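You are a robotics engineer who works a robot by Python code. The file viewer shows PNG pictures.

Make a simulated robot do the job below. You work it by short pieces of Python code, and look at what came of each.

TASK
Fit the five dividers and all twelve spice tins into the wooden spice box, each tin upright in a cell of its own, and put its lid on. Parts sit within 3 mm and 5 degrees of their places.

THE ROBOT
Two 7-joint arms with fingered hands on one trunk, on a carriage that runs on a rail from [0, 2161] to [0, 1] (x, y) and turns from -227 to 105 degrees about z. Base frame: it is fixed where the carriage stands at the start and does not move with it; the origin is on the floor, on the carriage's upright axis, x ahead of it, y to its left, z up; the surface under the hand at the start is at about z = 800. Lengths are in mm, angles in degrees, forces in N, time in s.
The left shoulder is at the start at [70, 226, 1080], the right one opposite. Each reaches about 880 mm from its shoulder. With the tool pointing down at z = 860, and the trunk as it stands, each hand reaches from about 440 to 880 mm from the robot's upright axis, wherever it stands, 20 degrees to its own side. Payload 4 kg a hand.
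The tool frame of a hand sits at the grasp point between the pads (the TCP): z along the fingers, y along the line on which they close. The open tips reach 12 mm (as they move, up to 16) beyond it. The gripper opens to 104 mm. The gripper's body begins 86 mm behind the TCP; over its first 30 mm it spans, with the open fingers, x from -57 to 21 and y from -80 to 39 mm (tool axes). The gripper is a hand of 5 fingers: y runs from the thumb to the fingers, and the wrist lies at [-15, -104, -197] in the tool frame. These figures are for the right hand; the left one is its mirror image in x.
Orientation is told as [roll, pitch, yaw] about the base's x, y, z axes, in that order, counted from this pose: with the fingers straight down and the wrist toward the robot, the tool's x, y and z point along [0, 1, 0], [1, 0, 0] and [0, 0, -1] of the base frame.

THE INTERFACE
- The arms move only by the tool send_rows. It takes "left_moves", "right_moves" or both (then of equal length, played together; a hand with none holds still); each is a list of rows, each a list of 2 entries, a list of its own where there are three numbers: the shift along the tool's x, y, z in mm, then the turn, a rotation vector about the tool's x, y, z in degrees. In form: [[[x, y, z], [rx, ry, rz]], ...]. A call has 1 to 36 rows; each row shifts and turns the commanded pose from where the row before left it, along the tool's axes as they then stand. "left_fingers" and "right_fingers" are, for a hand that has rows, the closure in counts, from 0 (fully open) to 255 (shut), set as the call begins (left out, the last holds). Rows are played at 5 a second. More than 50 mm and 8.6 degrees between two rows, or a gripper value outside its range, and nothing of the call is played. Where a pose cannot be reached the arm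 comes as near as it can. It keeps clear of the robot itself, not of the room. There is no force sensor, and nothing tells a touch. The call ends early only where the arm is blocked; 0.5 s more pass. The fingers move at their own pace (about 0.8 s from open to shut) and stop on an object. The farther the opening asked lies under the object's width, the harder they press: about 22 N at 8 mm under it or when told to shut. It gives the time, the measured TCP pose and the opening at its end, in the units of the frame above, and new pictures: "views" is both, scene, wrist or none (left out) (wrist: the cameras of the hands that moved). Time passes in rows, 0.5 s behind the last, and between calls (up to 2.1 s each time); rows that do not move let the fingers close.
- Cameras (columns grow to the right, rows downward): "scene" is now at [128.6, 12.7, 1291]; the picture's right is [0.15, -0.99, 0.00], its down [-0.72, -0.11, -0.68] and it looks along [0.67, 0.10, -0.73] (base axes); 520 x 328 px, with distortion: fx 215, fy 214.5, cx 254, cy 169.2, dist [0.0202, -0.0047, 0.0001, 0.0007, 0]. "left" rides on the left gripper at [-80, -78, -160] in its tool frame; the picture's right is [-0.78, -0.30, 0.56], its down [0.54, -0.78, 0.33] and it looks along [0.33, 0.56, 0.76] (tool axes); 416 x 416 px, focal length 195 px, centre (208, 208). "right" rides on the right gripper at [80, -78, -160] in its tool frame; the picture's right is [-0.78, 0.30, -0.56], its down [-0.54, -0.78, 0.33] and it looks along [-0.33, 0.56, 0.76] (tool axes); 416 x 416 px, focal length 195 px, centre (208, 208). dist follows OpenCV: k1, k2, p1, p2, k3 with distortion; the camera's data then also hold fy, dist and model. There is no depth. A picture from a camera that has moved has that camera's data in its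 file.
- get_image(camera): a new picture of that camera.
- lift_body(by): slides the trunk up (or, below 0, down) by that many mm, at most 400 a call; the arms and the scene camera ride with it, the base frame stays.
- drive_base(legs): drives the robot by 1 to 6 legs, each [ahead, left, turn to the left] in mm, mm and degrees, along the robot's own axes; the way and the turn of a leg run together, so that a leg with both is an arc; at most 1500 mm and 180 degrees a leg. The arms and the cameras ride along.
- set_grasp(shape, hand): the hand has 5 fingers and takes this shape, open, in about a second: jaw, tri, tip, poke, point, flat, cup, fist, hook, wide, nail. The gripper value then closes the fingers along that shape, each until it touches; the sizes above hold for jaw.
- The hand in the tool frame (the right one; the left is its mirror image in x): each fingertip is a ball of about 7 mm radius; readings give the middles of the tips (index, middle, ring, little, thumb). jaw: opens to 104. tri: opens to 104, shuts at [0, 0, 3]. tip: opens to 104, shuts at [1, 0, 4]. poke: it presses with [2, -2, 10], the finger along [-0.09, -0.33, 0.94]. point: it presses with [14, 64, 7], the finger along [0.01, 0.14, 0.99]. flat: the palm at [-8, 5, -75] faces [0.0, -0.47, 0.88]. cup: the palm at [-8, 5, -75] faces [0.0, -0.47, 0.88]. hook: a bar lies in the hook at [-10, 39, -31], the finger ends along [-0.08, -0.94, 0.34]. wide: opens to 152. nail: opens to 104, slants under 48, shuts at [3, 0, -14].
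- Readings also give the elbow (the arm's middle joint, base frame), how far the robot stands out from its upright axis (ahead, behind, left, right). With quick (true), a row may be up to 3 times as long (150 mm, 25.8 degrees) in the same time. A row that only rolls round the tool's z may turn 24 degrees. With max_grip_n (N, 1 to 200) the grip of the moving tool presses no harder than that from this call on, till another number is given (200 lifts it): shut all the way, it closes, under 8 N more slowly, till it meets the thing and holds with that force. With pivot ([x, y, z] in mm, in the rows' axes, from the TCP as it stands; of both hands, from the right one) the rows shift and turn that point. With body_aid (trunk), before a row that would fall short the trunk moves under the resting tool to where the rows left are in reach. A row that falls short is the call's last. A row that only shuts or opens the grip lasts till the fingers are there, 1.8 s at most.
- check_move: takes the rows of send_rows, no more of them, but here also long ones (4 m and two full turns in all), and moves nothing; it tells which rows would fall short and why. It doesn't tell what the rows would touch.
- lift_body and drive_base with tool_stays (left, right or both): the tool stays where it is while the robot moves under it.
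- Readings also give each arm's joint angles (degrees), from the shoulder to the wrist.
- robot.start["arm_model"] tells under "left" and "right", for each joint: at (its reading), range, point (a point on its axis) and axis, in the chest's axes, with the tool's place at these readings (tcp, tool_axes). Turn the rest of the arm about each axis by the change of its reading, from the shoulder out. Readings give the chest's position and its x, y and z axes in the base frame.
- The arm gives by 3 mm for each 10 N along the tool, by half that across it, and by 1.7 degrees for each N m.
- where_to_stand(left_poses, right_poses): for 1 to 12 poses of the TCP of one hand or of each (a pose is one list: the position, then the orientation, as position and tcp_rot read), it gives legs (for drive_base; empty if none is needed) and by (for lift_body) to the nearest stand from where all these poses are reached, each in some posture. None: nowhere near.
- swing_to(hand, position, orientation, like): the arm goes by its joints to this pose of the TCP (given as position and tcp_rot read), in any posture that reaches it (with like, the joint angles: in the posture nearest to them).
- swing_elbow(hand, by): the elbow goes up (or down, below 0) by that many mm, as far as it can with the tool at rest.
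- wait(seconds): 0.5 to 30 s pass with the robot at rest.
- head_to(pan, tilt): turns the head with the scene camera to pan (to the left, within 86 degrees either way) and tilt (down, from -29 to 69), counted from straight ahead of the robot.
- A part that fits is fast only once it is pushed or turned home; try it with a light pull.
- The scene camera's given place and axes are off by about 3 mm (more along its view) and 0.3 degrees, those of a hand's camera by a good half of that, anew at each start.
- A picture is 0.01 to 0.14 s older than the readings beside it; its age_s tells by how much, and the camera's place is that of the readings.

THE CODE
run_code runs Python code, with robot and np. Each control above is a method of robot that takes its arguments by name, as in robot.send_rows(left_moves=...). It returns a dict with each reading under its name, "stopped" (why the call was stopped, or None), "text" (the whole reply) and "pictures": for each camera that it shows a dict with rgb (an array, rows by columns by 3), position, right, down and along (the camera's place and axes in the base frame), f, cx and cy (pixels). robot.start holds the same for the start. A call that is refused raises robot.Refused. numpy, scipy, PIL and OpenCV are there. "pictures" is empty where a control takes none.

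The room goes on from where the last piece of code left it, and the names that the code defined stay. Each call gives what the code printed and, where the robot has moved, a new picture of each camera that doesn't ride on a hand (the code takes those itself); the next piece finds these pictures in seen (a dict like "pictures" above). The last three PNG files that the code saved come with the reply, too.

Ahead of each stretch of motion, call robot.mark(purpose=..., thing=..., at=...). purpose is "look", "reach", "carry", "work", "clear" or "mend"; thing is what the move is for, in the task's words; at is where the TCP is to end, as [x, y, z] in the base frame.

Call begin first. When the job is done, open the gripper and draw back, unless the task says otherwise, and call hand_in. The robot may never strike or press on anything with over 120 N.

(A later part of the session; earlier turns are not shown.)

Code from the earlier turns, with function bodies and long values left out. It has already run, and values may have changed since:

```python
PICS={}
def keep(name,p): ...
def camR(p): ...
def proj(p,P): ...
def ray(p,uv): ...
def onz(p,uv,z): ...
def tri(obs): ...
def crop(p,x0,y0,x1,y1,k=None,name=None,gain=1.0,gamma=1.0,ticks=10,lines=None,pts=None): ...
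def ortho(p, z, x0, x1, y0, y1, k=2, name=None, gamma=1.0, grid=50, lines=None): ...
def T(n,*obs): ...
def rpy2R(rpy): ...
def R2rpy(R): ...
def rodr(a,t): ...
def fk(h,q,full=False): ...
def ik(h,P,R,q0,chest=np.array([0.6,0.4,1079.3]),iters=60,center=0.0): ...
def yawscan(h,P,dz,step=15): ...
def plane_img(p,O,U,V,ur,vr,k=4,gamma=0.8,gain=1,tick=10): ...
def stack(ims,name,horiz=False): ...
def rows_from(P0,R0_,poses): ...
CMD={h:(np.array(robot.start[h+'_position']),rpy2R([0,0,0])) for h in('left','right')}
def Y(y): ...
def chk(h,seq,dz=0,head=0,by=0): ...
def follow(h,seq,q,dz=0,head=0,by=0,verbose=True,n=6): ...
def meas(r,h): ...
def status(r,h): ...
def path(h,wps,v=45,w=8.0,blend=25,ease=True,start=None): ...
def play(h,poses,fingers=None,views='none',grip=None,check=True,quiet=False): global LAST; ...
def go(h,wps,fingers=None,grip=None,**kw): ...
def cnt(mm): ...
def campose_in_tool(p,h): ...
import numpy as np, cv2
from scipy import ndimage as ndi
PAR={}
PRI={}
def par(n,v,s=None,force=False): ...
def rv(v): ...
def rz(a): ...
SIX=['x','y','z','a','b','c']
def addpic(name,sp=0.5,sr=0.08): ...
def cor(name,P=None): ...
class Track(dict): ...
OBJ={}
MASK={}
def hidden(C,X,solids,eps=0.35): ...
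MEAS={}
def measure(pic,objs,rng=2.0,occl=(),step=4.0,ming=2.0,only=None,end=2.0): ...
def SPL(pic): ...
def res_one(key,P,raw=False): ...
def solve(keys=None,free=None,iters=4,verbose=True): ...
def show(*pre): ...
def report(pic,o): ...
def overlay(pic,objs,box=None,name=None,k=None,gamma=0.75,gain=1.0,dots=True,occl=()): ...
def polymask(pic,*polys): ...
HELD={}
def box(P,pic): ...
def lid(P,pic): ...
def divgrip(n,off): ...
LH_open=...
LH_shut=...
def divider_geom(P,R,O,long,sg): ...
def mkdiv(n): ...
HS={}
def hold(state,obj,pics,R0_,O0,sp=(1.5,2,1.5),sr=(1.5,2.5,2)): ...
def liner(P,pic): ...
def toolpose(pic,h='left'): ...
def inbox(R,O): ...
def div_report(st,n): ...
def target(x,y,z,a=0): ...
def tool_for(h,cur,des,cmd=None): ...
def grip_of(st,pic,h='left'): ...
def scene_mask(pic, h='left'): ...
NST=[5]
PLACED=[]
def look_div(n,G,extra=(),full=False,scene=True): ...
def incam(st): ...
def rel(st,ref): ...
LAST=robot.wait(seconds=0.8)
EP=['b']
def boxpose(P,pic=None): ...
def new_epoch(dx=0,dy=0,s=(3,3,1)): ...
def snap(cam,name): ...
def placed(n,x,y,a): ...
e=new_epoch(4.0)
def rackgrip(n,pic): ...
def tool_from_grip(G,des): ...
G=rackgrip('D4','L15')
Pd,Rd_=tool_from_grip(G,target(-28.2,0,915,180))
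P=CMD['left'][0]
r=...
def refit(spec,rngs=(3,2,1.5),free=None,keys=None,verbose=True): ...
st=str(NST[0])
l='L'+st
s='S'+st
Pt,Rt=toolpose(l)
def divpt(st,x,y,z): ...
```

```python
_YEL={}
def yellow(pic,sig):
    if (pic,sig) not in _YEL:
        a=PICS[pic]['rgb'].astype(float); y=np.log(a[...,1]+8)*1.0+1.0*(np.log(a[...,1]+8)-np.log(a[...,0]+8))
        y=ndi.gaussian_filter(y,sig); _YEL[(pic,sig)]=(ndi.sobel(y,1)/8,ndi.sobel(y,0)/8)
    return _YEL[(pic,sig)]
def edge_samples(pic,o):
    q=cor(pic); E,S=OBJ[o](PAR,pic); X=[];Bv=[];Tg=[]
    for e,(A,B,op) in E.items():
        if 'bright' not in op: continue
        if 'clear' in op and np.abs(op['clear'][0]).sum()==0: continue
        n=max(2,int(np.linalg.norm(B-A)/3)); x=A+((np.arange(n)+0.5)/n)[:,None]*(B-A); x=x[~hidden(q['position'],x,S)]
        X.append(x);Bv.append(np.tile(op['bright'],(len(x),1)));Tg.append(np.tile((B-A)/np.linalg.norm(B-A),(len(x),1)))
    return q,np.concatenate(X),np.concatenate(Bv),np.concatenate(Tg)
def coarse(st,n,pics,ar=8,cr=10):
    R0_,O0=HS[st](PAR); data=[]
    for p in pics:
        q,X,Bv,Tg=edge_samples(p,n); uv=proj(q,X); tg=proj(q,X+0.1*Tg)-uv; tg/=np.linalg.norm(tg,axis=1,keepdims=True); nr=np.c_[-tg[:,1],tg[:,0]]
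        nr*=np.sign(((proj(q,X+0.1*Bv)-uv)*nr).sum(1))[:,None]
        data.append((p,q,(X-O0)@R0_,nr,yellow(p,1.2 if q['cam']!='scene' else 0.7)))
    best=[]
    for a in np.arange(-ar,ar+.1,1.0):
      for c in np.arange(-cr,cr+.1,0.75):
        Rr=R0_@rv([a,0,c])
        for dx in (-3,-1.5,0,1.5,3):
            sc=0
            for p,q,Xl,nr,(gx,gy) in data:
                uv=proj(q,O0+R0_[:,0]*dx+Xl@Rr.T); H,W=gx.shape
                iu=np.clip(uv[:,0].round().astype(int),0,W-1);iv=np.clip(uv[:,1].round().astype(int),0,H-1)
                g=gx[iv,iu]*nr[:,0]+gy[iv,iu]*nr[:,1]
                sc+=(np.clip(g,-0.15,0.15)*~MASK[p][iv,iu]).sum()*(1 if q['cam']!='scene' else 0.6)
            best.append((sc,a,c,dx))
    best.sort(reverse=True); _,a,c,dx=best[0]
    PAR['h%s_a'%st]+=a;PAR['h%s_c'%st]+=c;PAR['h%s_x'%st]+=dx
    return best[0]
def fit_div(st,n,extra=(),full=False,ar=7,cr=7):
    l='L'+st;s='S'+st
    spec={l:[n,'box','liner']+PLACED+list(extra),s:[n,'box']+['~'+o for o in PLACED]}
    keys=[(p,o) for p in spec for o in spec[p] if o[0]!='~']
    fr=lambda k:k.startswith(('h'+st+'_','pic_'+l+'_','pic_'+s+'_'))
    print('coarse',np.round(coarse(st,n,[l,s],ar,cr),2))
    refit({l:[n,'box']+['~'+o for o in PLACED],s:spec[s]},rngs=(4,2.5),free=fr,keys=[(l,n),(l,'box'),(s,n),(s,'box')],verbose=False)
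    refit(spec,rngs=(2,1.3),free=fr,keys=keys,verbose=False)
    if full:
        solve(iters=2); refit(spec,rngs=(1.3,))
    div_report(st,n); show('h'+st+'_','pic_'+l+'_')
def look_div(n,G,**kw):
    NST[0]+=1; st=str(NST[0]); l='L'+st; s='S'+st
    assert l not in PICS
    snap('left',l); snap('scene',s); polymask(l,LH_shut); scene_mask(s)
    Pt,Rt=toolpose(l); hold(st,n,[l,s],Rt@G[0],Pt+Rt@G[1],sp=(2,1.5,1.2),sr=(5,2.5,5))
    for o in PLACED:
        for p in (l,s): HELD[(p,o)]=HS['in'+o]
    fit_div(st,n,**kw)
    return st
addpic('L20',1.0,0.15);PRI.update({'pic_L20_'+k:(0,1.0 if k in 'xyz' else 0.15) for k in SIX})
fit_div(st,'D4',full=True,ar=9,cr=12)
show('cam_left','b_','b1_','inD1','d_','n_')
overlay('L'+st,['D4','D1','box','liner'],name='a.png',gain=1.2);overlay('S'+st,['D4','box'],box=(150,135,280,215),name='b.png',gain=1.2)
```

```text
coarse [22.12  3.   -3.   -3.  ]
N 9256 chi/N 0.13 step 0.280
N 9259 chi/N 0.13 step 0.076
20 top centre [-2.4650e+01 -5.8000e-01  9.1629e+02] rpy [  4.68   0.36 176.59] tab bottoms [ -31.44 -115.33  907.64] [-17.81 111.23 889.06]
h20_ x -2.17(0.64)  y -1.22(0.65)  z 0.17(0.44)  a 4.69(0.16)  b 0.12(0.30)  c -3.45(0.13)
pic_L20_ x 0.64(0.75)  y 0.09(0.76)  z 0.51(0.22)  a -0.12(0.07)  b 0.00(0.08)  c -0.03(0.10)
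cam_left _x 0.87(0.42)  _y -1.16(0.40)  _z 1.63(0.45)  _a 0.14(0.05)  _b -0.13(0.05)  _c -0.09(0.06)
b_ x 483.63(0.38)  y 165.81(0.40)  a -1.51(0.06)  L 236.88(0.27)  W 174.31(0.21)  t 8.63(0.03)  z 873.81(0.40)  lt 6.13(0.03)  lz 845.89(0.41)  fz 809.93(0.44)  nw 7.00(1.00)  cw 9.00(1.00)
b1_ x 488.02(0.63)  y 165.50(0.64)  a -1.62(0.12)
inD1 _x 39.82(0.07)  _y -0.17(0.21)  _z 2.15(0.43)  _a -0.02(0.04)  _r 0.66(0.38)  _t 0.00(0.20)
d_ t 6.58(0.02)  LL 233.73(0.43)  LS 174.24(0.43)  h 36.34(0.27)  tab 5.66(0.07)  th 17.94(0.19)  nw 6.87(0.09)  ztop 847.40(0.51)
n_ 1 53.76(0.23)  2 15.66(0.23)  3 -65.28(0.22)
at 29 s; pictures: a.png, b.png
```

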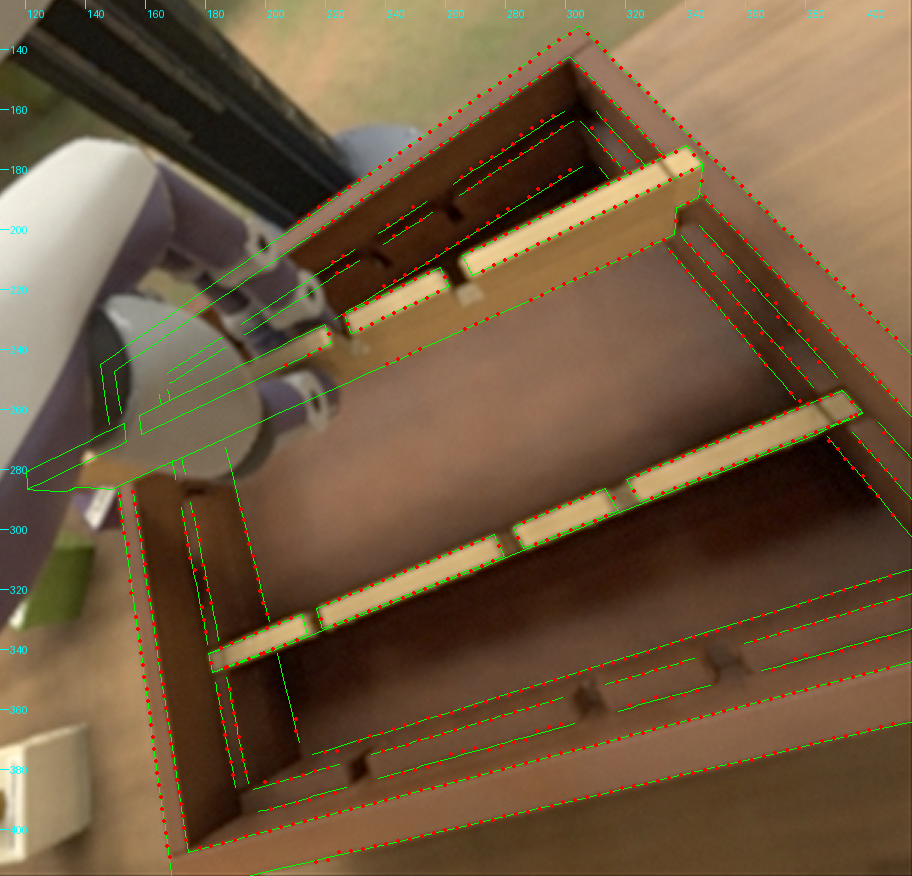

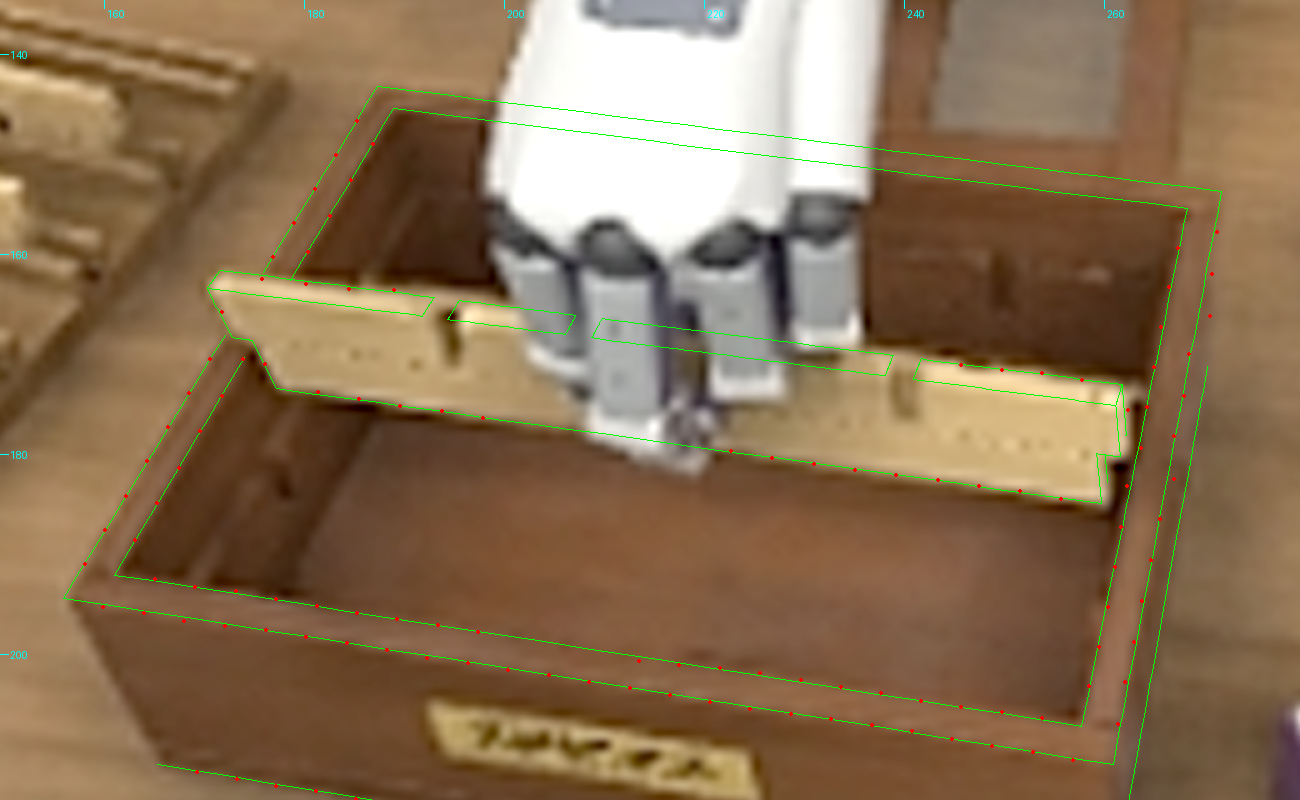

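```python
R,O=boxpose(PAR); ex,ey,ez=R.T
q=cor('L20')
ims=[plane_img(q,O+ez*846,ey,ex,(-130,130),(28,52),k=5,gamma=0.7,gain=1.2),
stack([plane_img(q,O+ez*846,ey,ex,(-130,-100),(28,52),k=16,gamma=0.7,gain=1.2,tick=5),plane_img(q,O+ez*846,ey,ex,(100,130),(28,52),k=16,gamma=0.7,gain=1.2,tick=5)],None,True)]
Rd=rz(PAR['D4_a']);Od=np.array([PAR['D4_x'],PAR['D4_y'],PAR['d_ztop']])
ims.append(plane_img(cor('L4'),Od,Rd[:,1],Rd[:,0],(-130,130),(-10,10),k=5))
Rd=rz(PAR['D1_a']);Od=np.array([PAR['D1_x'],PAR['D1_y'],PAR['d_ztop']])
ims.append(plane_img(cor('L1'),Od,Rd[:,1],Rd[:,0],(-130,130),(-10,10),k=5))
Rd=rz(PAR['D3_a']);Od=np.array([PAR['D3_x'],PAR['D3_y'],PAR['d_ztop']])
ims.append(plane_img(cor('L2'),Od,Rd[:,1],Rd[:,0],(-130,130),(-10,10),k=5))
stack(ims,'a.png')
for k in [('L1','D1'),('L4','D4'),('L20','D1'),('L20','D4'),('S20','D4'),('L2','D3'),('L5','D1'),('S5','D1')]: report(*k)
```

```text
L1 D1 top0+1:0.05/11 top0-1:-0.11/11 ea0:0.07/1 eb0:-1.06/1 top1+1:0.15/12 top1-1:-0.07/13 ea1:-0.32/1 top3+1:-0.42/1 top3-1:-0.96/2 eb3:-1.30/1
L4 D4 top0+1:0.02/9 top0-1:0.00/9 ea0:0.43/1 eb0:-0.14/1 top1+1:0.07/3 top1-1:-0.00/3 ea1:0.06/1 eb1:-0.12/1 top2+1:0.19/8 top2-1:0.05/8 ea2:-0.02/1 top3+1:-0.16/3 top3-1:0.05/4
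L20 D1 top0+1:0.24/7 top0-1:-0.43/7 ea0:0.02/1 top1+1:0.24/15 top1-1:-0.20/15 ea1:-0.67/1 eb1:0.03/1 top2+1:0.22/7 top2-1:-0.15/7 ea2:-0.01/1 eb2:-0.89/1 top3+1:0.15/18 top3-1:-0.15/18 ea3:0.02/1 eb3:0.04/1 va0+1:0.24/1 tv+1+1:-0.39/1 tv-1+1:0.12/1
L20 D4 top0+1:0.10/19 top0-1:-0.02/20 ea0:-0.05/1 top1+1:0.09/7 top1-1:-0.04/8 ea1:0.02/1 eb1:-0.02/1 top2-1:-0.09/3 ea2:0.28/1 bot0-1:0.11/21 va0-1:0.03/1 tv-1-1:0.32/1 tb-1-1:-0.24/1
S20 D4 top0-1:0.25/4 top3-1:0.05/4 bot0+1:-0.01/14 va0+1:0.08/1 tv-1+1:0.27/1 tv+1-1:0.41/1
L2 D3 top0+1:-0.41/56 top0-1:0.32/58 ea0:-0.01/2 eb0:-0.06/1
L5 D1 top0+1:0.12/15 top0-1:-0.25/14 ea0:0.07/1 top1+1:0.22/10 top1-1:-0.05/16 ea1:0.26/1 top3-1:-0.28/2 bot0-1:-0.06/32 va0-1:-0.08/1 vb0-1:0.02/1 tv-1-1:-0.23/1 tb-1-1:0.01/1
S5 D1 top0+1:-0.15/3 top1+1:-0.11/2 top3+1:-0.44/4 bot0-1:0.10/14 vb0-1:0.02/1 tv-1+1:0.11/1 tv+1-1:-0.18/1
at 29 s; pictures: a.png
```

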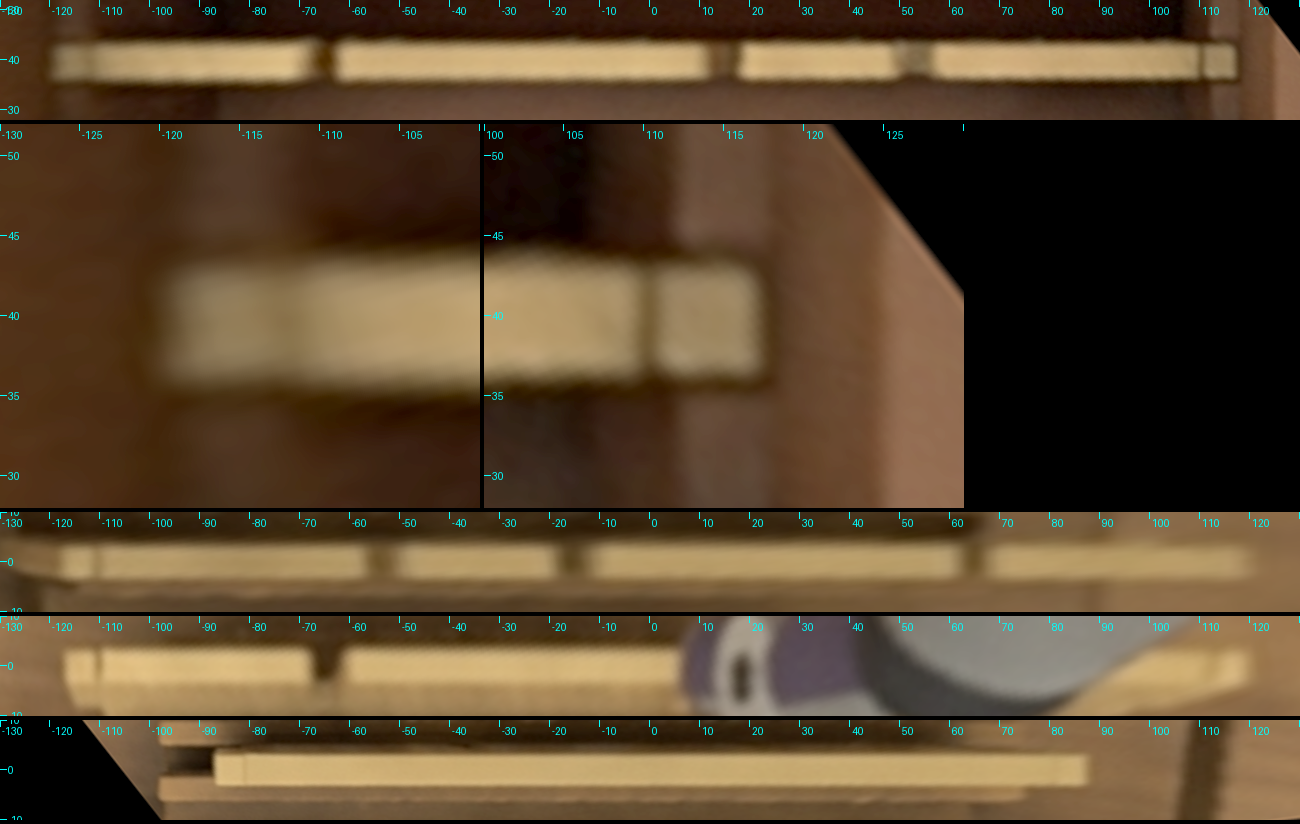

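```python
par('d_LL',236.5,0.15,True);par('n_1',53.8,0.2,True);par('n_2',15.5,0.2,True);par('n_3',-65.3,0.2,True)
PAR['D1_y']+=1.3;PAR['D4_y']+=1
solve(iters=3)
refit({'L1':['D1'],'L2':['D1'],'L4':['D4','D1'],'L5':['D1'],'L20':['D4','D1'],'S20':['D4']},rngs=(2.5,1.5))
show('cam_left','b_','b1_','inD1','d_','n_')
for s_,n in (('6','D1'),('7','D1'),('8','D1'),('10','D1'),('13','D1'),('20','D4')): div_report(s_,n)
G=grip_of(st,'L'+st)
tp=tool_for('left',HS[st](PAR),target(-28.2,0,897,180)); print(tp[0],R2rpy(tp[1]))
r=go('left',[tp],v=12,w=3)
st=look_div('D4',G); print(r['left_fingertips'],rel(st,'20'))
overlay('L'+st,['D4','D1','box','liner'],name='a.png',gain=1.2)
```

```text
N 9259 chi/N 0.13 step 0.421
N 9266 chi/N 0.13 step 0.116
N 9261 chi/N 0.13 step 0.079
cam_left _x 0.51(0.41)  _y -1.44(0.40)  _z 0.19(0.40)  _a 0.16(0.05)  _b -0.14(0.05)  _c -0.09(0.06)
b_ x 483.07(0.37)  y 165.51(0.39)  a -1.49(0.06)  L 237.55(0.23)  W 174.82(0.19)  t 8.66(0.03)  z 874.66(0.38)  lt 6.15(0.03)  lz 846.67(0.40)  fz 810.61(0.43)  nw 7.00(1.00)  cw 9.00(1.00)
b1_ x 487.86(0.63)  y 165.48(0.64)  a -1.65(0.12)
inD1 _x 39.89(0.08)  _y -0.29(0.20)  _z 1.39(0.56)  _a -0.04(0.04)  _r 0.64(0.37)  _t 0.14(0.21)
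d_ t 6.62(0.02)  LL 236.11(0.14)  LS 174.81(0.36)  h 36.27(0.27)  tab 5.84(0.07)  th 17.92(0.19)  nw 6.82(0.09)  ztop 848.36(0.48)
n_ 1 53.97(0.13)  2 15.69(0.13)  3 -65.81(0.11)
6 top centre [3.5760e+01 6.3000e-01 8.9879e+02] rpy [-0.49 -0.13  0.07] tab bottoms [ 35.66 115.52 879.81] [  35.94 -114.58  881.76]
7 top centre [ 35.18   1.03 866.95] rpy [-0.49  0.32 -1.21] tab bottoms [ 37.5  115.91 847.97] [  32.66 -114.14  849.94]
8 top centre [3.5220e+01 5.2000e-01 8.6621e+02] rpy [-0.31  1.17 -1.5 ] tab bottoms [ 37.85 115.45 847.59] [  31.86 -114.58  848.83]
10 top centre [ 3.6190e+01 -1.7000e-01  8.6605e+02] rpy [ 1.77  0.84 -0.03] tab bottoms [ 36.04 115.38 851.62] [  35.8  -114.62  844.5 ]
13 top centre [ 3.6070e+01 -3.7000e-01  8.4716e+02] rpy [-0.01  0.64  0.01] tab bottoms [ 35.85 114.68 829.14] [  35.88 -115.43  829.18]
20 top centre [-2.4950e+01 -8.4000e-01  9.1676e+02] rpy [  4.93   0.52 176.71] tab bottoms [ -31.54 -116.83  908.73] [-18.21 112.04 888.94]
[456.74579744 162.55469833 884.66679159] [  -4.75575963   -0.23818712 -178.36515859]
t 30.8 stopped None | left pos [457.9 161.3 883.5] rot [-4.6, -0.2, -178.4] open 1.4 | meas-cmd [ 1.2 -1.3 -1.2] [-0.15 -0.04 -0.03] | q [  96.   31. -100.   88.  125. -107. -118.]
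coarse [25.33  0.    0.5   0.  ]
21 top centre [-29.12  -1.07 895.43] rpy [ -1.02   1.27 179.84] tab bottoms [ -29.   -115.79  875.38] [-28.45 114.28 879.49]
h21_ x 1.45(0.12)  y 1.66(0.13)  z 0.57(0.24)  a -1.18(0.14)  b 1.33(0.22)  c -0.04(0.06)
pic_L21_ x -0.69(0.19)  y -0.24(0.17)  z 0.28(0.09)  a -0.08(0.04)  b 0.07(0.05)  c -0.04(0.02)
[[-9.6, 6.6, 3.7], [7.9, 7.7, 3.9], [25.5, -6.7, -55.5], [37.1, -7.9, -63.0], [0.1, -11.5, 2.7]] (array([ 0.26,  0.45, -0.04]), array([-1.03,  1.35,  0.06]))
at 31 s; pictures: scene, a.png
```

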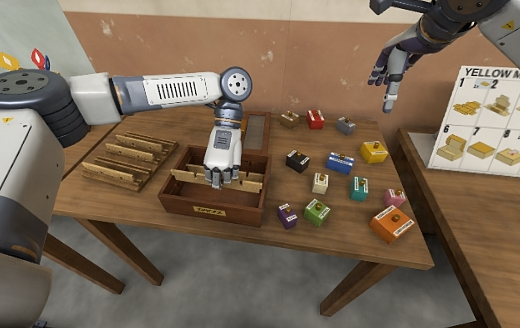

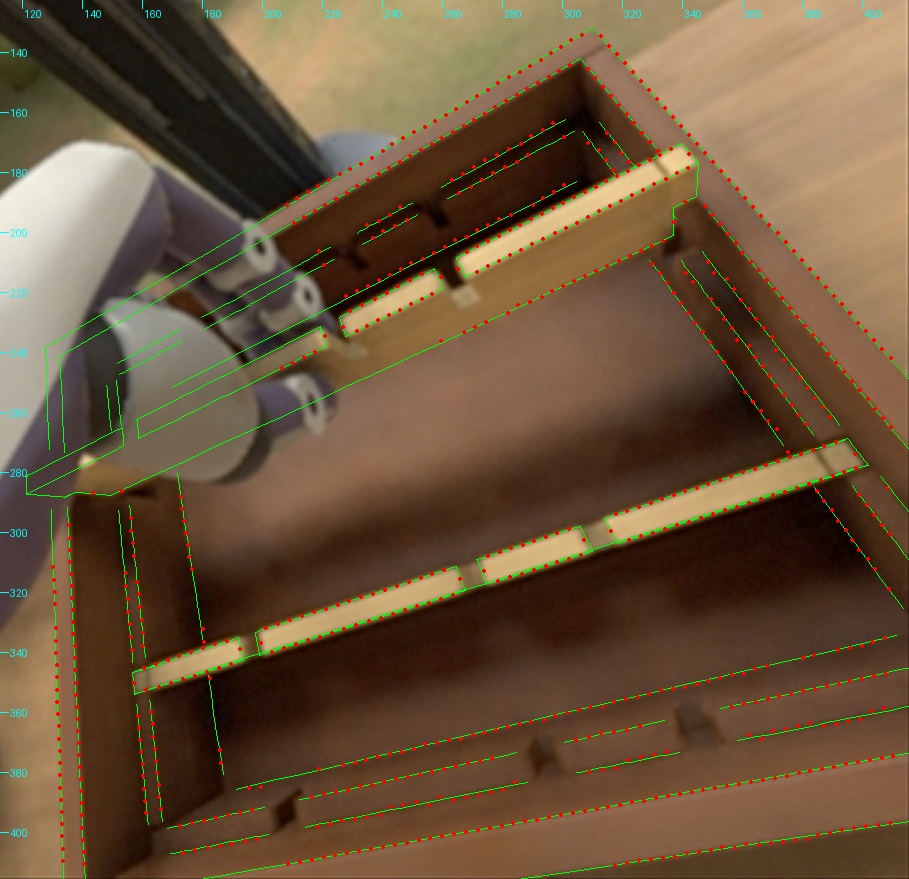

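```python
G=grip_of(st,'L'+st); cur=HS[st](PAR)
t1=tool_for('left',cur,target(-28.2,-0.1,895.5,180)); t2=tool_for('left',cur,target(-28.2,-0.1,887,180)); t3=tool_for('left',cur,target(-28.2,-0.1,870,180))
r=play('left',[t1]+path('left',[t2,t3],v=[4.5,8],ease=False,start=t1))
st=look_div('D4',G); print(r['left_fingertips'],rel(st,'20'))
overlay('L'+st,['D4','D1','box','liner'],name='a.png',gain=1.2)
```

```text
t 32.4 stopped None | left pos [459.1 162.4 859.3] rot [-4.1, -1.6, -177.9] open 1.4 | meas-cmd [ 1.6 -0.9 -0. ] [0.29 0.04 0.32] | q [  93.   31. -100.   87.  124. -106. -120.]
coarse [23.85 -3.   -0.25  0.  ]
22 top centre [-2.8030e+01 -3.7000e-01  8.7087e+02] rpy [  -2.63    0.33 -179.95] tab bottoms [ -27.8  -114.48  847.61] [-28.07 115.39 858.17]
h22_ x 0.33(0.14)  y 0.56(0.12)  z -0.29(0.27)  a -2.19(0.15)  b 0.43(0.37)  c -0.29(0.07)
pic_L22_ x -0.50(0.15)  y -0.52(0.14)  z -0.37(0.09)  a -0.03(0.04)  b -0.01(0.05)  c -0.02(0.02)
[[-9.6, 6.6, 3.7], [7.9, 7.7, 3.9], [25.5, -6.7, -55.5], [37.1, -7.9, -63.0], [0.1, -11.5, 2.7]] (array([0.25, 1.61, 0.23]), array([-3.42,  1.78, -0.24]))
at 32 s; pictures: scene, a.png
```

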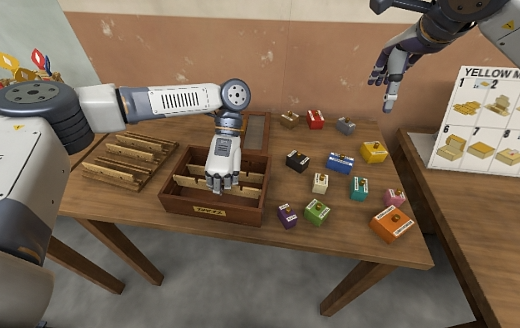

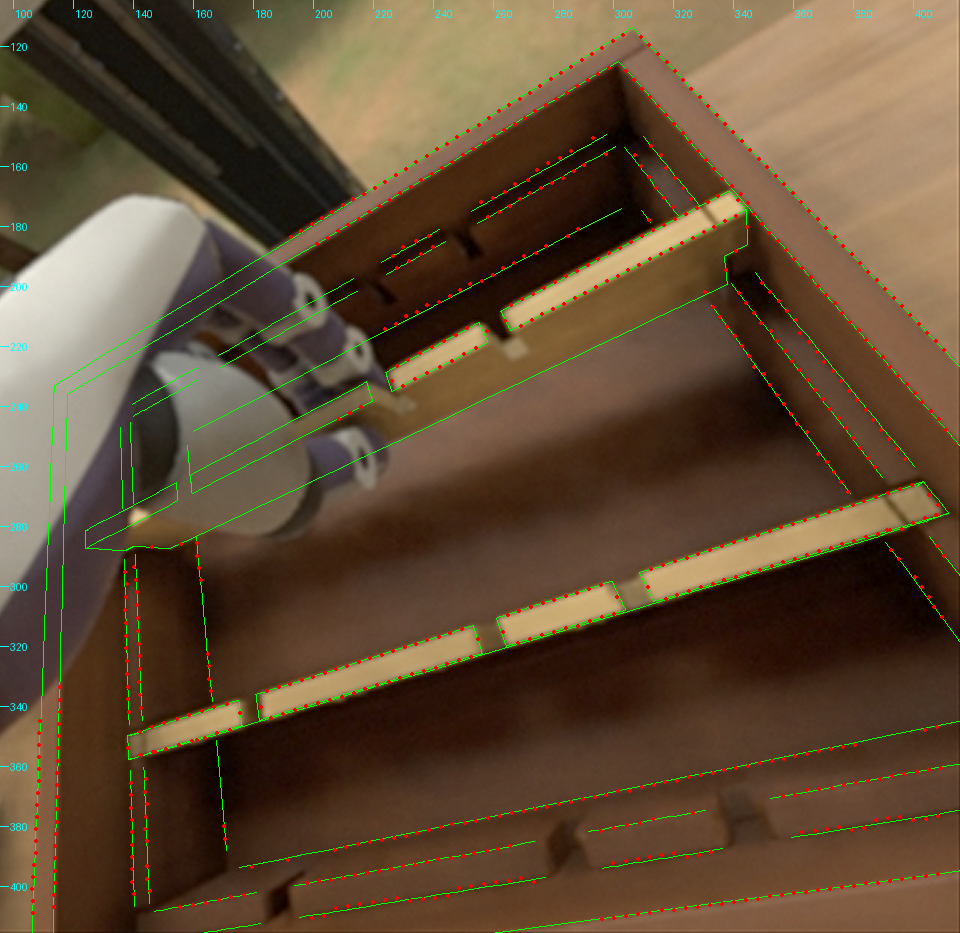

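```python
G=grip_of(st,'L'+st); cur=HS[st](PAR)
des=target(-28.2,-0.2,857,180); des=(des[0]@rv([-0.5,0,0]),des[1])
tp=tool_for('left',cur,des)
r=play('left',path('left',[tp],v=4,ease=False))
st=look_div('D4',G); print(r['left_fingertips'],rel(st,'20'))
```

```text
t 33.5 stopped None | left pos [457.6 161.8 845.9] rot [-1.9, -1.9, -178.2] open 1.1 | meas-cmd [ 0.4 -1.3  0.3] [ 0.2  -0.12  0.15] | q [  91.   32.  -99.   87.  123. -104. -122.]
coarse [20.81  1.   -0.25 -3.  ]
23 top centre [-2.8900e+01  7.8000e-01  8.5565e+02] rpy [  0.31   3.3  179.97] tab bottoms [ -27.96 -114.37  838.29] [-27.76 115.74 837.06]
h23_ x -0.56(0.13)  y -1.35(0.11)  z -1.69(0.24)  a 0.72(0.17)  b 3.13(0.40)  c 0.14(0.09)
pic_L23_ x 0.07(0.13)  y -1.38(0.13)  z 1.02(0.10)  a -0.03(0.04)  b 0.09(0.05)  c 0.02(0.02)
[[-9.6, 6.6, 3.7], [7.9, 7.7, 3.9], [25.5, -6.7, -55.5], [37.1, -7.9, -63.0], [0.3, -12.0, 4.7]] (array([ 0.65,  0.89, -1.14]), array([-2.63,  4.86, -0.17]))
at 34 s; pictures: scene
```

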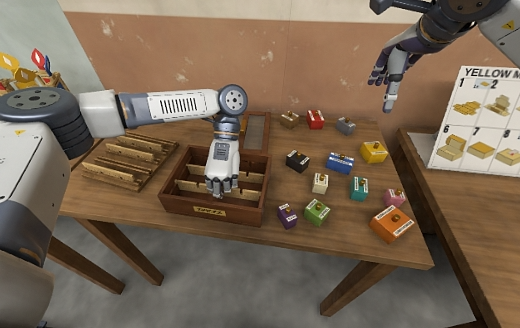

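```python
G=grip_of(st,'L'+st)
Pc,Rc=CMD['left']
r=play('left',[(Pc+[0.3,0,-4],Rc),(Pc+[0.6,0,-8],Rc),(Pc+[0.6,0,-11],Rc)])
G=(G[0]@rv([0,-2,0]),G[1]+[0,0,-1.5])
st=look_div('D4',G); print(r['left_fingertips'],rel(st,'20'))
stack([overlay('L'+st,['D4','D1','box','liner'],box=(110,120,416,360),k=3,gain=1.2),crop(PICS['L'+st],300,140,380,220,k=6,gain=1.4,gamma=0.7)],'a.png')
```

```text
t 34.6 stopped None | left pos [459.  162.5 835.4] rot [-2.0, -1.9, -178.2] open 1.1 | meas-cmd [ 1.2 -0.6  0.8] [ 0.3  -0.11  0.15] | q [  90.   32. -100.   86.  122. -103. -123.]
coarse [27.71  0.    0.5   0.  ]
24 top centre [-2.7720e+01  7.7000e-01  8.4877e+02] rpy [   0.65   -0.36 -179.89] tab bottoms [ -27.61 -114.48  832.07] [-28.05 115.62 829.47]
h24_ x 0.20(0.15)  y 0.69(0.13)  z 2.11(0.28)  a 0.44(0.16)  b -1.65(0.21)  c 0.17(0.08)
pic_L24_ x -0.39(0.12)  y -1.80(0.12)  z 0.32(0.09)  a 0.07(0.04)  b 0.02(0.04)  c -0.00(0.02)
[[-9.4, 6.0, 3.7], [7.9, 7.7, 3.9], [25.5, -6.7, -55.5], [37.1, -7.9, -63.0], [0.3, -12.0, 4.7]] (array([-0.04,  0.72,  2.22]), array([-2.2 ,  1.21,  0.09]))
at 35 s; pictures: scene, a.png
```

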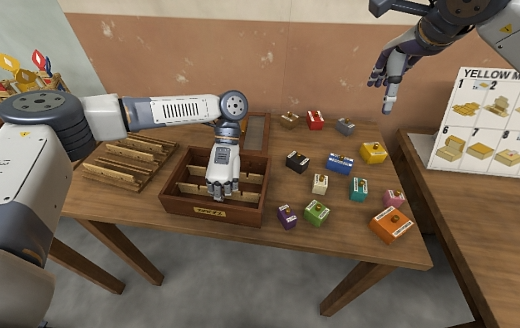

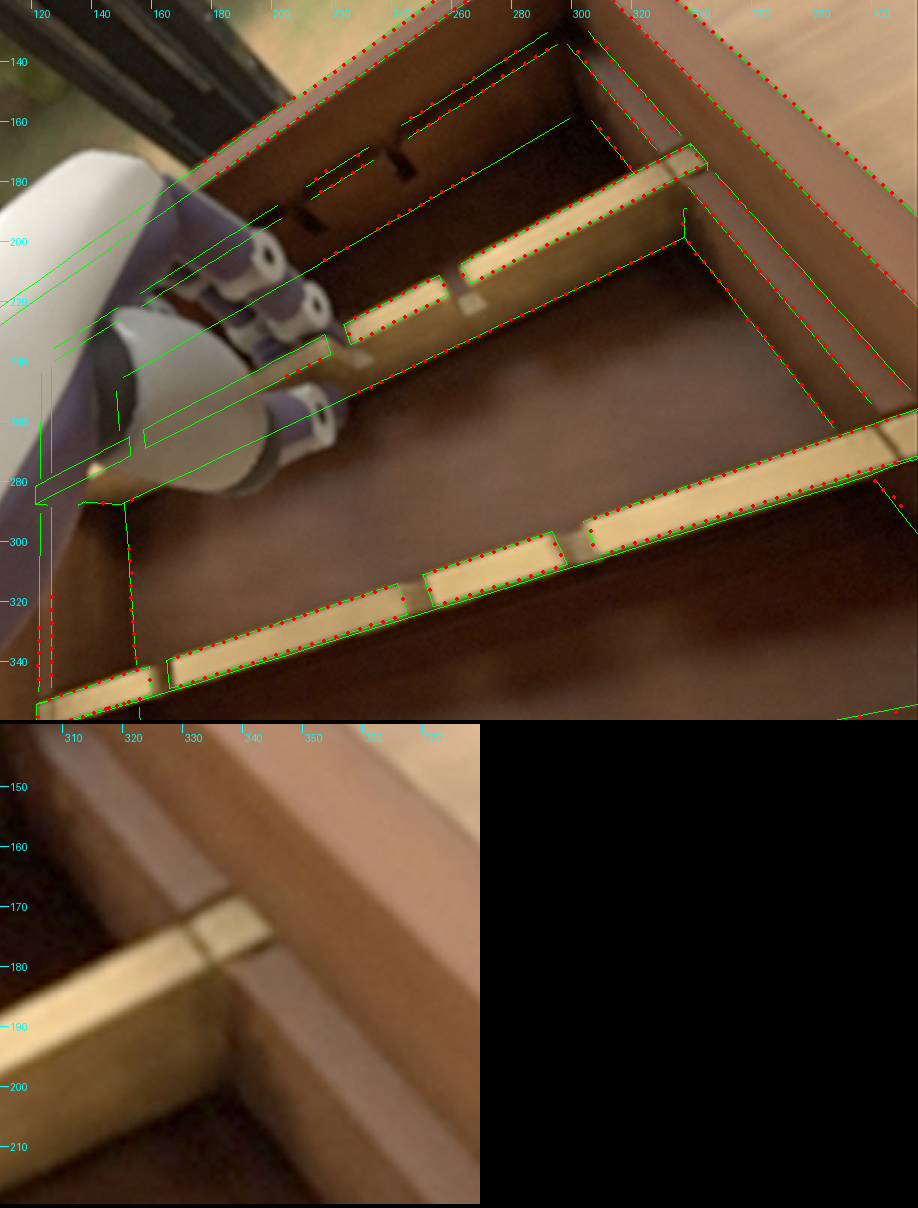

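```python
placed('D4',-28.1,0.3,180)
Pc,Rc=CMD['left']
robot.mark(purpose='clear',thing='second long divider',at=[float(Pc[0]),float(Pc[1]),905.])
r=play('left',[(Pc+[0.5,-0.3,0.5],Rc),(Pc+[0.5,-0.3,0.5],Rc)],fingers=cnt(17))
r=go('left',[(Pc+[1,0,35],Rc),(Pc[0]+3,Pc[1]+10,915,-176)],v=[20,35])
new_epoch(s=(1,1,0.3))
snap('left','L25');snap('scene','S25');polymask('L25',LH_open);scene_mask('S25');NST[0]=25
for o in PLACED:
    for p in('L25','S25'): HELD[(p,o)]=HS['in'+o]
for p in ('L23','S23','L24','S24'): PICS[p]['ep']=EP[-1]
refit({'L25':['box','liner','D1','D4'],'S25':['box','D4','~D1']},rngs=(2.5,1.3))
show('b_','b1_','b2_','inD1','inD4','d_','pic_L25')
overlay('L25',['D4','D1','box','liner'],name='a.png',gain=1.2)
```

```text
t 35.8 stopped None | left pos [459.1 162.7 835.8] rot [-2.0, -1.9, -178.2] open 15.8 | meas-cmd [ 0.8 -0.1  0.7] [ 0.3  -0.11  0.15] | q [  90.   32. -100.   86.  122. -103. -123.]
t 37.3 stopped None | left pos [461.3 173.  917.3] rot [-0.1, -0.2, -176.0] open 15.7 | meas-cmd [ 0.5 -0.1  2.3] [ 0.09  0.21 -0.  ] | q [  97.   35.  -95.   88.  128. -109. -118.]
N 13569 chi/N 0.14 step 0.096
N 13569 chi/N 0.14 step 0.072
b_ x 483.05(0.23)  y 165.71(0.23)  a -1.47(0.06)  L 237.62(0.20)  W 175.14(0.16)  t 8.68(0.02)  z 874.68(0.32)  lt 6.06(0.02)  lz 846.63(0.33)  fz 810.55(0.36)  nw 7.00(1.00)  cw 9.00(1.00)
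b1_ x 488.45(0.32)  y 165.78(0.31)  a -1.59(0.07)
b2_ x 488.37(0.29)  y 166.27(0.29)  a -1.59(0.07)
inD1 _x 39.97(0.05)  _y -0.55(0.10)  _z 0.49(0.18)  _a -0.02(0.02)  _r 1.43(0.15)  _t -0.19(0.09)
inD4 _x -27.73(0.11)  _y 0.26(0.15)  _z 0.82(0.31)  _a 179.99(0.07)  _r 0.60(0.22)  _t 0.02(0.18)
d_ t 6.68(0.01)  LL 236.08(0.13)  LS 175.17(0.37)  h 35.99(0.19)  tab 5.84(0.06)  th 17.85(0.16)  nw 7.04(0.06)  ztop 848.15(0.46)
pic_L25 _x -0.29(0.32)  _y 0.62(0.30)  _z -0.09(0.18)  _a -0.01(0.05)  _b -0.00(0.06)  _c 0.03(0.04)
at 37 s; pictures: scene, a.png
```

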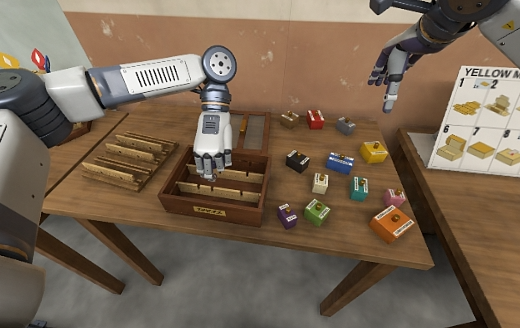

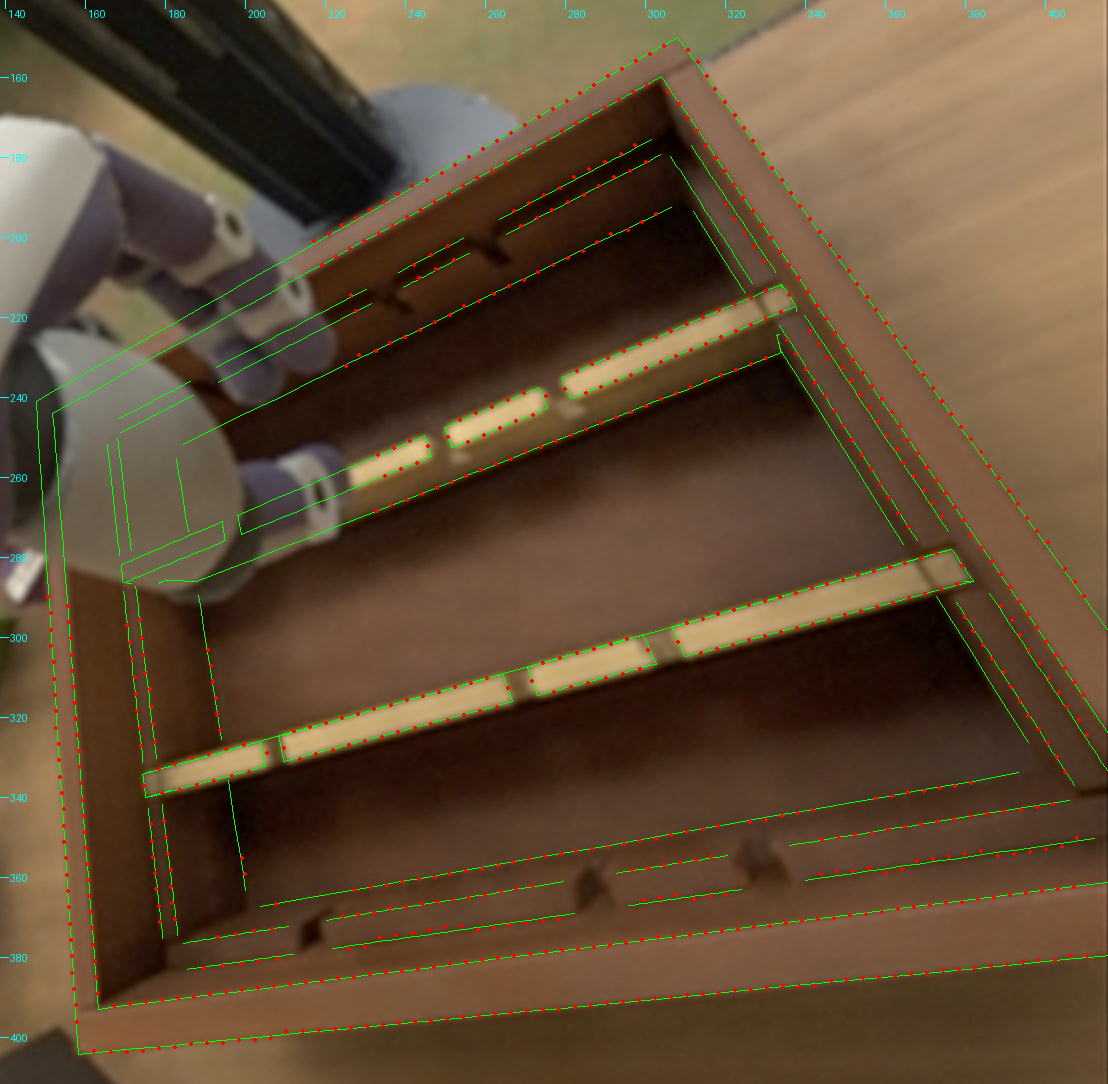

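```python
def reach_div(n,off,via,others=()):
    g=divgrip(n,off); a=PAR[n+'_a']-0.15
    robot.mark(purpose='reach',thing='short divider',at=[float(g[0]),float(g[1]),841.5])
    r=go('left',list(via)+[(g[0],g[1],895,a),(g[0],g[1],865,a),(g[0],g[1],842,a)],v=[45]*len(via)+[45,30,16])
    NST[0]+=1; l='L%d'%NST[0]; snap('left',l); polymask(l,LH_open)
    refit({l:[n]+list(others)},rngs=(3,1.5),keys=[(l,o) for o in [n]+list(others)],free=lambda k:k.startswith((n+'_x',n+'_y',n+'_a','pic_'+l+'_')))
    show(n+'_','pic_'+l); print(rackgrip(n,l)[1])
    overlay(l,[n]+list(others),name='a.png')
    return l
l=reach_div('D2',-3,[(520,290,925,-110)],['D3','D5'])
```

```text
t 42.9 stopped None | left pos [611.9 471.9 842.1] rot [-0.2, 0.1, -9.0] open 15.7 | meas-cmd [-1.9 -1.6  0.1] [-0.18  0.13 -0.07] | q [  98.   71. -108.   82.   93.  -43.    2.]
N 136 chi/N 0.07 step 0.132
N 135 chi/N 0.05 step 0.061
D2_ x 614.63(0.17)  y 475.92(0.27)  a -8.78(0.16)  r 0.06(0.40)
pic_L26 _x 0.06(0.22)  _y 0.81(0.28)  _z 0.00(0.31)  _a 0.07(0.07)  _b -0.00(0.07)  _c -0.04(0.05)
[ 4.38086869  2.05685816 -6.06834104]
at 43 s; pictures: scene, a.png
```

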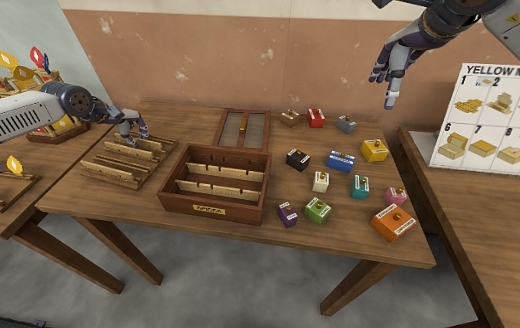

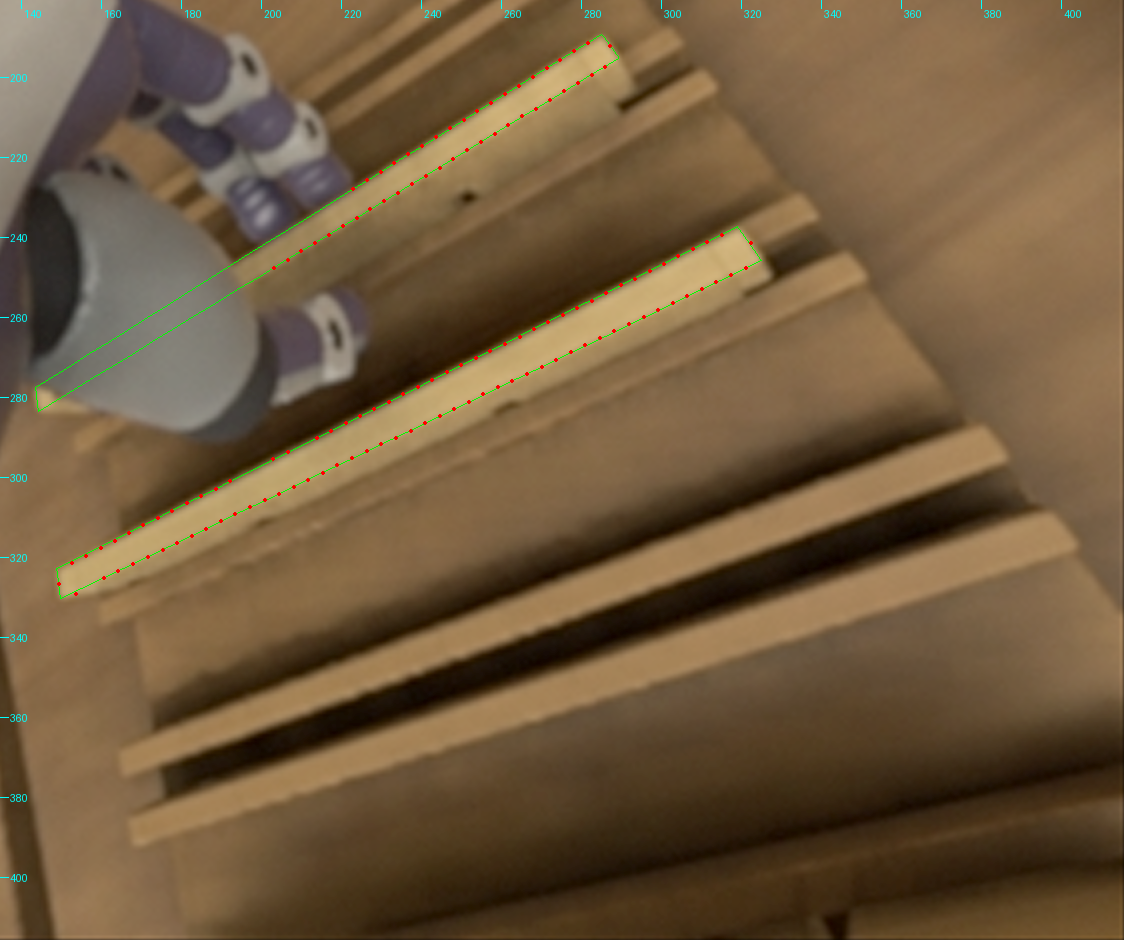

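```python
def pinch_div(n,l,count=251):
    Pc,Rc=CMD['left']; dy=rackgrip(n,l)[1][1]+0.5
    r=play('left',[(Pc+Rc[:,1]*dy,Rc)],fingers=count,grip=200); print(r['left_fingertips'])
    NST[0]+=1; l='L%d'%NST[0]; snap('left',l); polymask(l,LH_shut)
    G=rackgrip(n,l); print(G[1]); return G
G=pinch_div('D2',l)
Pd,Rd_=tool_from_grip(G,target(0,53.8,915,90)); print(Pd,R2rpy(Rd_))
robot.mark(purpose='carry',thing='short divider',at=[float(Pd[0]),float(Pd[1]),840.])
P=CMD['left'][0]
r=go('left',[(P[0],P[1],867,-9.),(P[0],P[1],905,-9.),(560,360,930,35),(Pd[0],Pd[1],925,88.4),(Pd,Rd_)],v=[14,30,45,45,20])
st=look_div('D2',G,full=True); print(r['left_fingertips'])
show('cam_left','b_','b2_','inD1','inD4','d_','m_')
overlay('L'+st,['D2','D4','D1','box','liner'],name='a.png',gain=1.2);overlay('S'+st,['D2','box'],box=(150,125,280,215),name='b.png',gain=1.2)
```

```text
t 43.5 stopped None | left pos [614.6 474.  842.8] rot [-0.1, 0.0, -8.9] open 0.0 | meas-cmd [-1.7  0.9  0.8] [-0.1   0.02  0.03] | q [  98.   71. -108.   81.   94.  -44.    1.]
[[-10.3, 7.1, 4.4], [7.9, 7.4, 4.2], [25.5, -6.7, -55.5], [37.2, -7.5, -62.2], [0.2, -10.8, 4.7]]
[ 1.89663629 -0.26750048 -5.35273127]
[491.77884099 220.26336967 909.65058713] [-0.1         0.         88.28858689]
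t 47.6 stopped None | left pos [492.7 219.  911.3] rot [-0.3, -0.3, 88.3] open 0.0 | meas-cmd [ 0.9 -1.3  1.6] [ 0.29 -0.21  0.01] | q [ 118.   31. -119.  108.   94. -104.  157.]
coarse [12.94  3.   -4.75  0.  ]
N 14448 chi/N 0.14 step 0.182
N 14450 chi/N 0.14 step 0.057
28 top centre [ -1.25  54.46 917.83] rpy [-3.000e-02  4.260e+00  8.422e+01] tab bottoms [-85.21  61.62 899.84] [ 82.46  44.65 899.93]
h28_ x 1.56(0.44)  y 1.88(0.30)  z 1.19(0.72)  a 0.37(0.80)  b 4.56(0.31)  c -5.79(0.38)
pic_L28_ x -0.86(0.33)  y 0.81(0.34)  z -0.53(0.20)  a 0.10(0.06)  b 0.15(0.06)  c 0.01(0.04)
[[-3.1, 5.5, 4.1], [11.3, 6.9, 3.8], [24.8, -4.2, -65.5], [36.9, -5.5, -70.6], [4.0, -8.5, 2.4]]
cam_left _x -0.16(0.26)  _y -0.94(0.24)  _z 0.24(0.29)  _a 0.13(0.04)  _b -0.15(0.04)  _c -0.01(0.05)
b_ x 483.12(0.22)  y 165.92(0.21)  a -1.47(0.06)  L 237.41(0.19)  W 175.00(0.14)  t 8.68(0.02)  z 874.63(0.31)  lt 6.06(0.02)  lz 846.63(0.32)  fz 810.56(0.35)  nw 7.00(1.00)  cw 9.00(1.00)
b2_ x 488.66(0.25)  y 165.89(0.25)  a -1.60(0.07)
inD1 _x 39.94(0.04)  _y -0.65(0.09)  _z 0.19(0.16)  _a -0.02(0.02)  _r 0.76(0.14)  _t -0.17(0.08)
inD4 _x -27.68(0.10)  _y 0.15(0.13)  _z 0.71(0.24)  _a 180.01(0.06)  _r 0.52(0.18)  _t 0.04(0.15)
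d_ t 6.69(0.01)  LL 236.15(0.13)  LS 174.53(0.31)  h 36.06(0.17)  tab 5.84(0.06)  th 17.87(0.15)  nw 7.13(0.06)  ztop 848.45(0.43)
m_ 1 -28.14(0.24)  2 39.94(0.22)
at 48 s; pictures: scene, a.png, b.png
```

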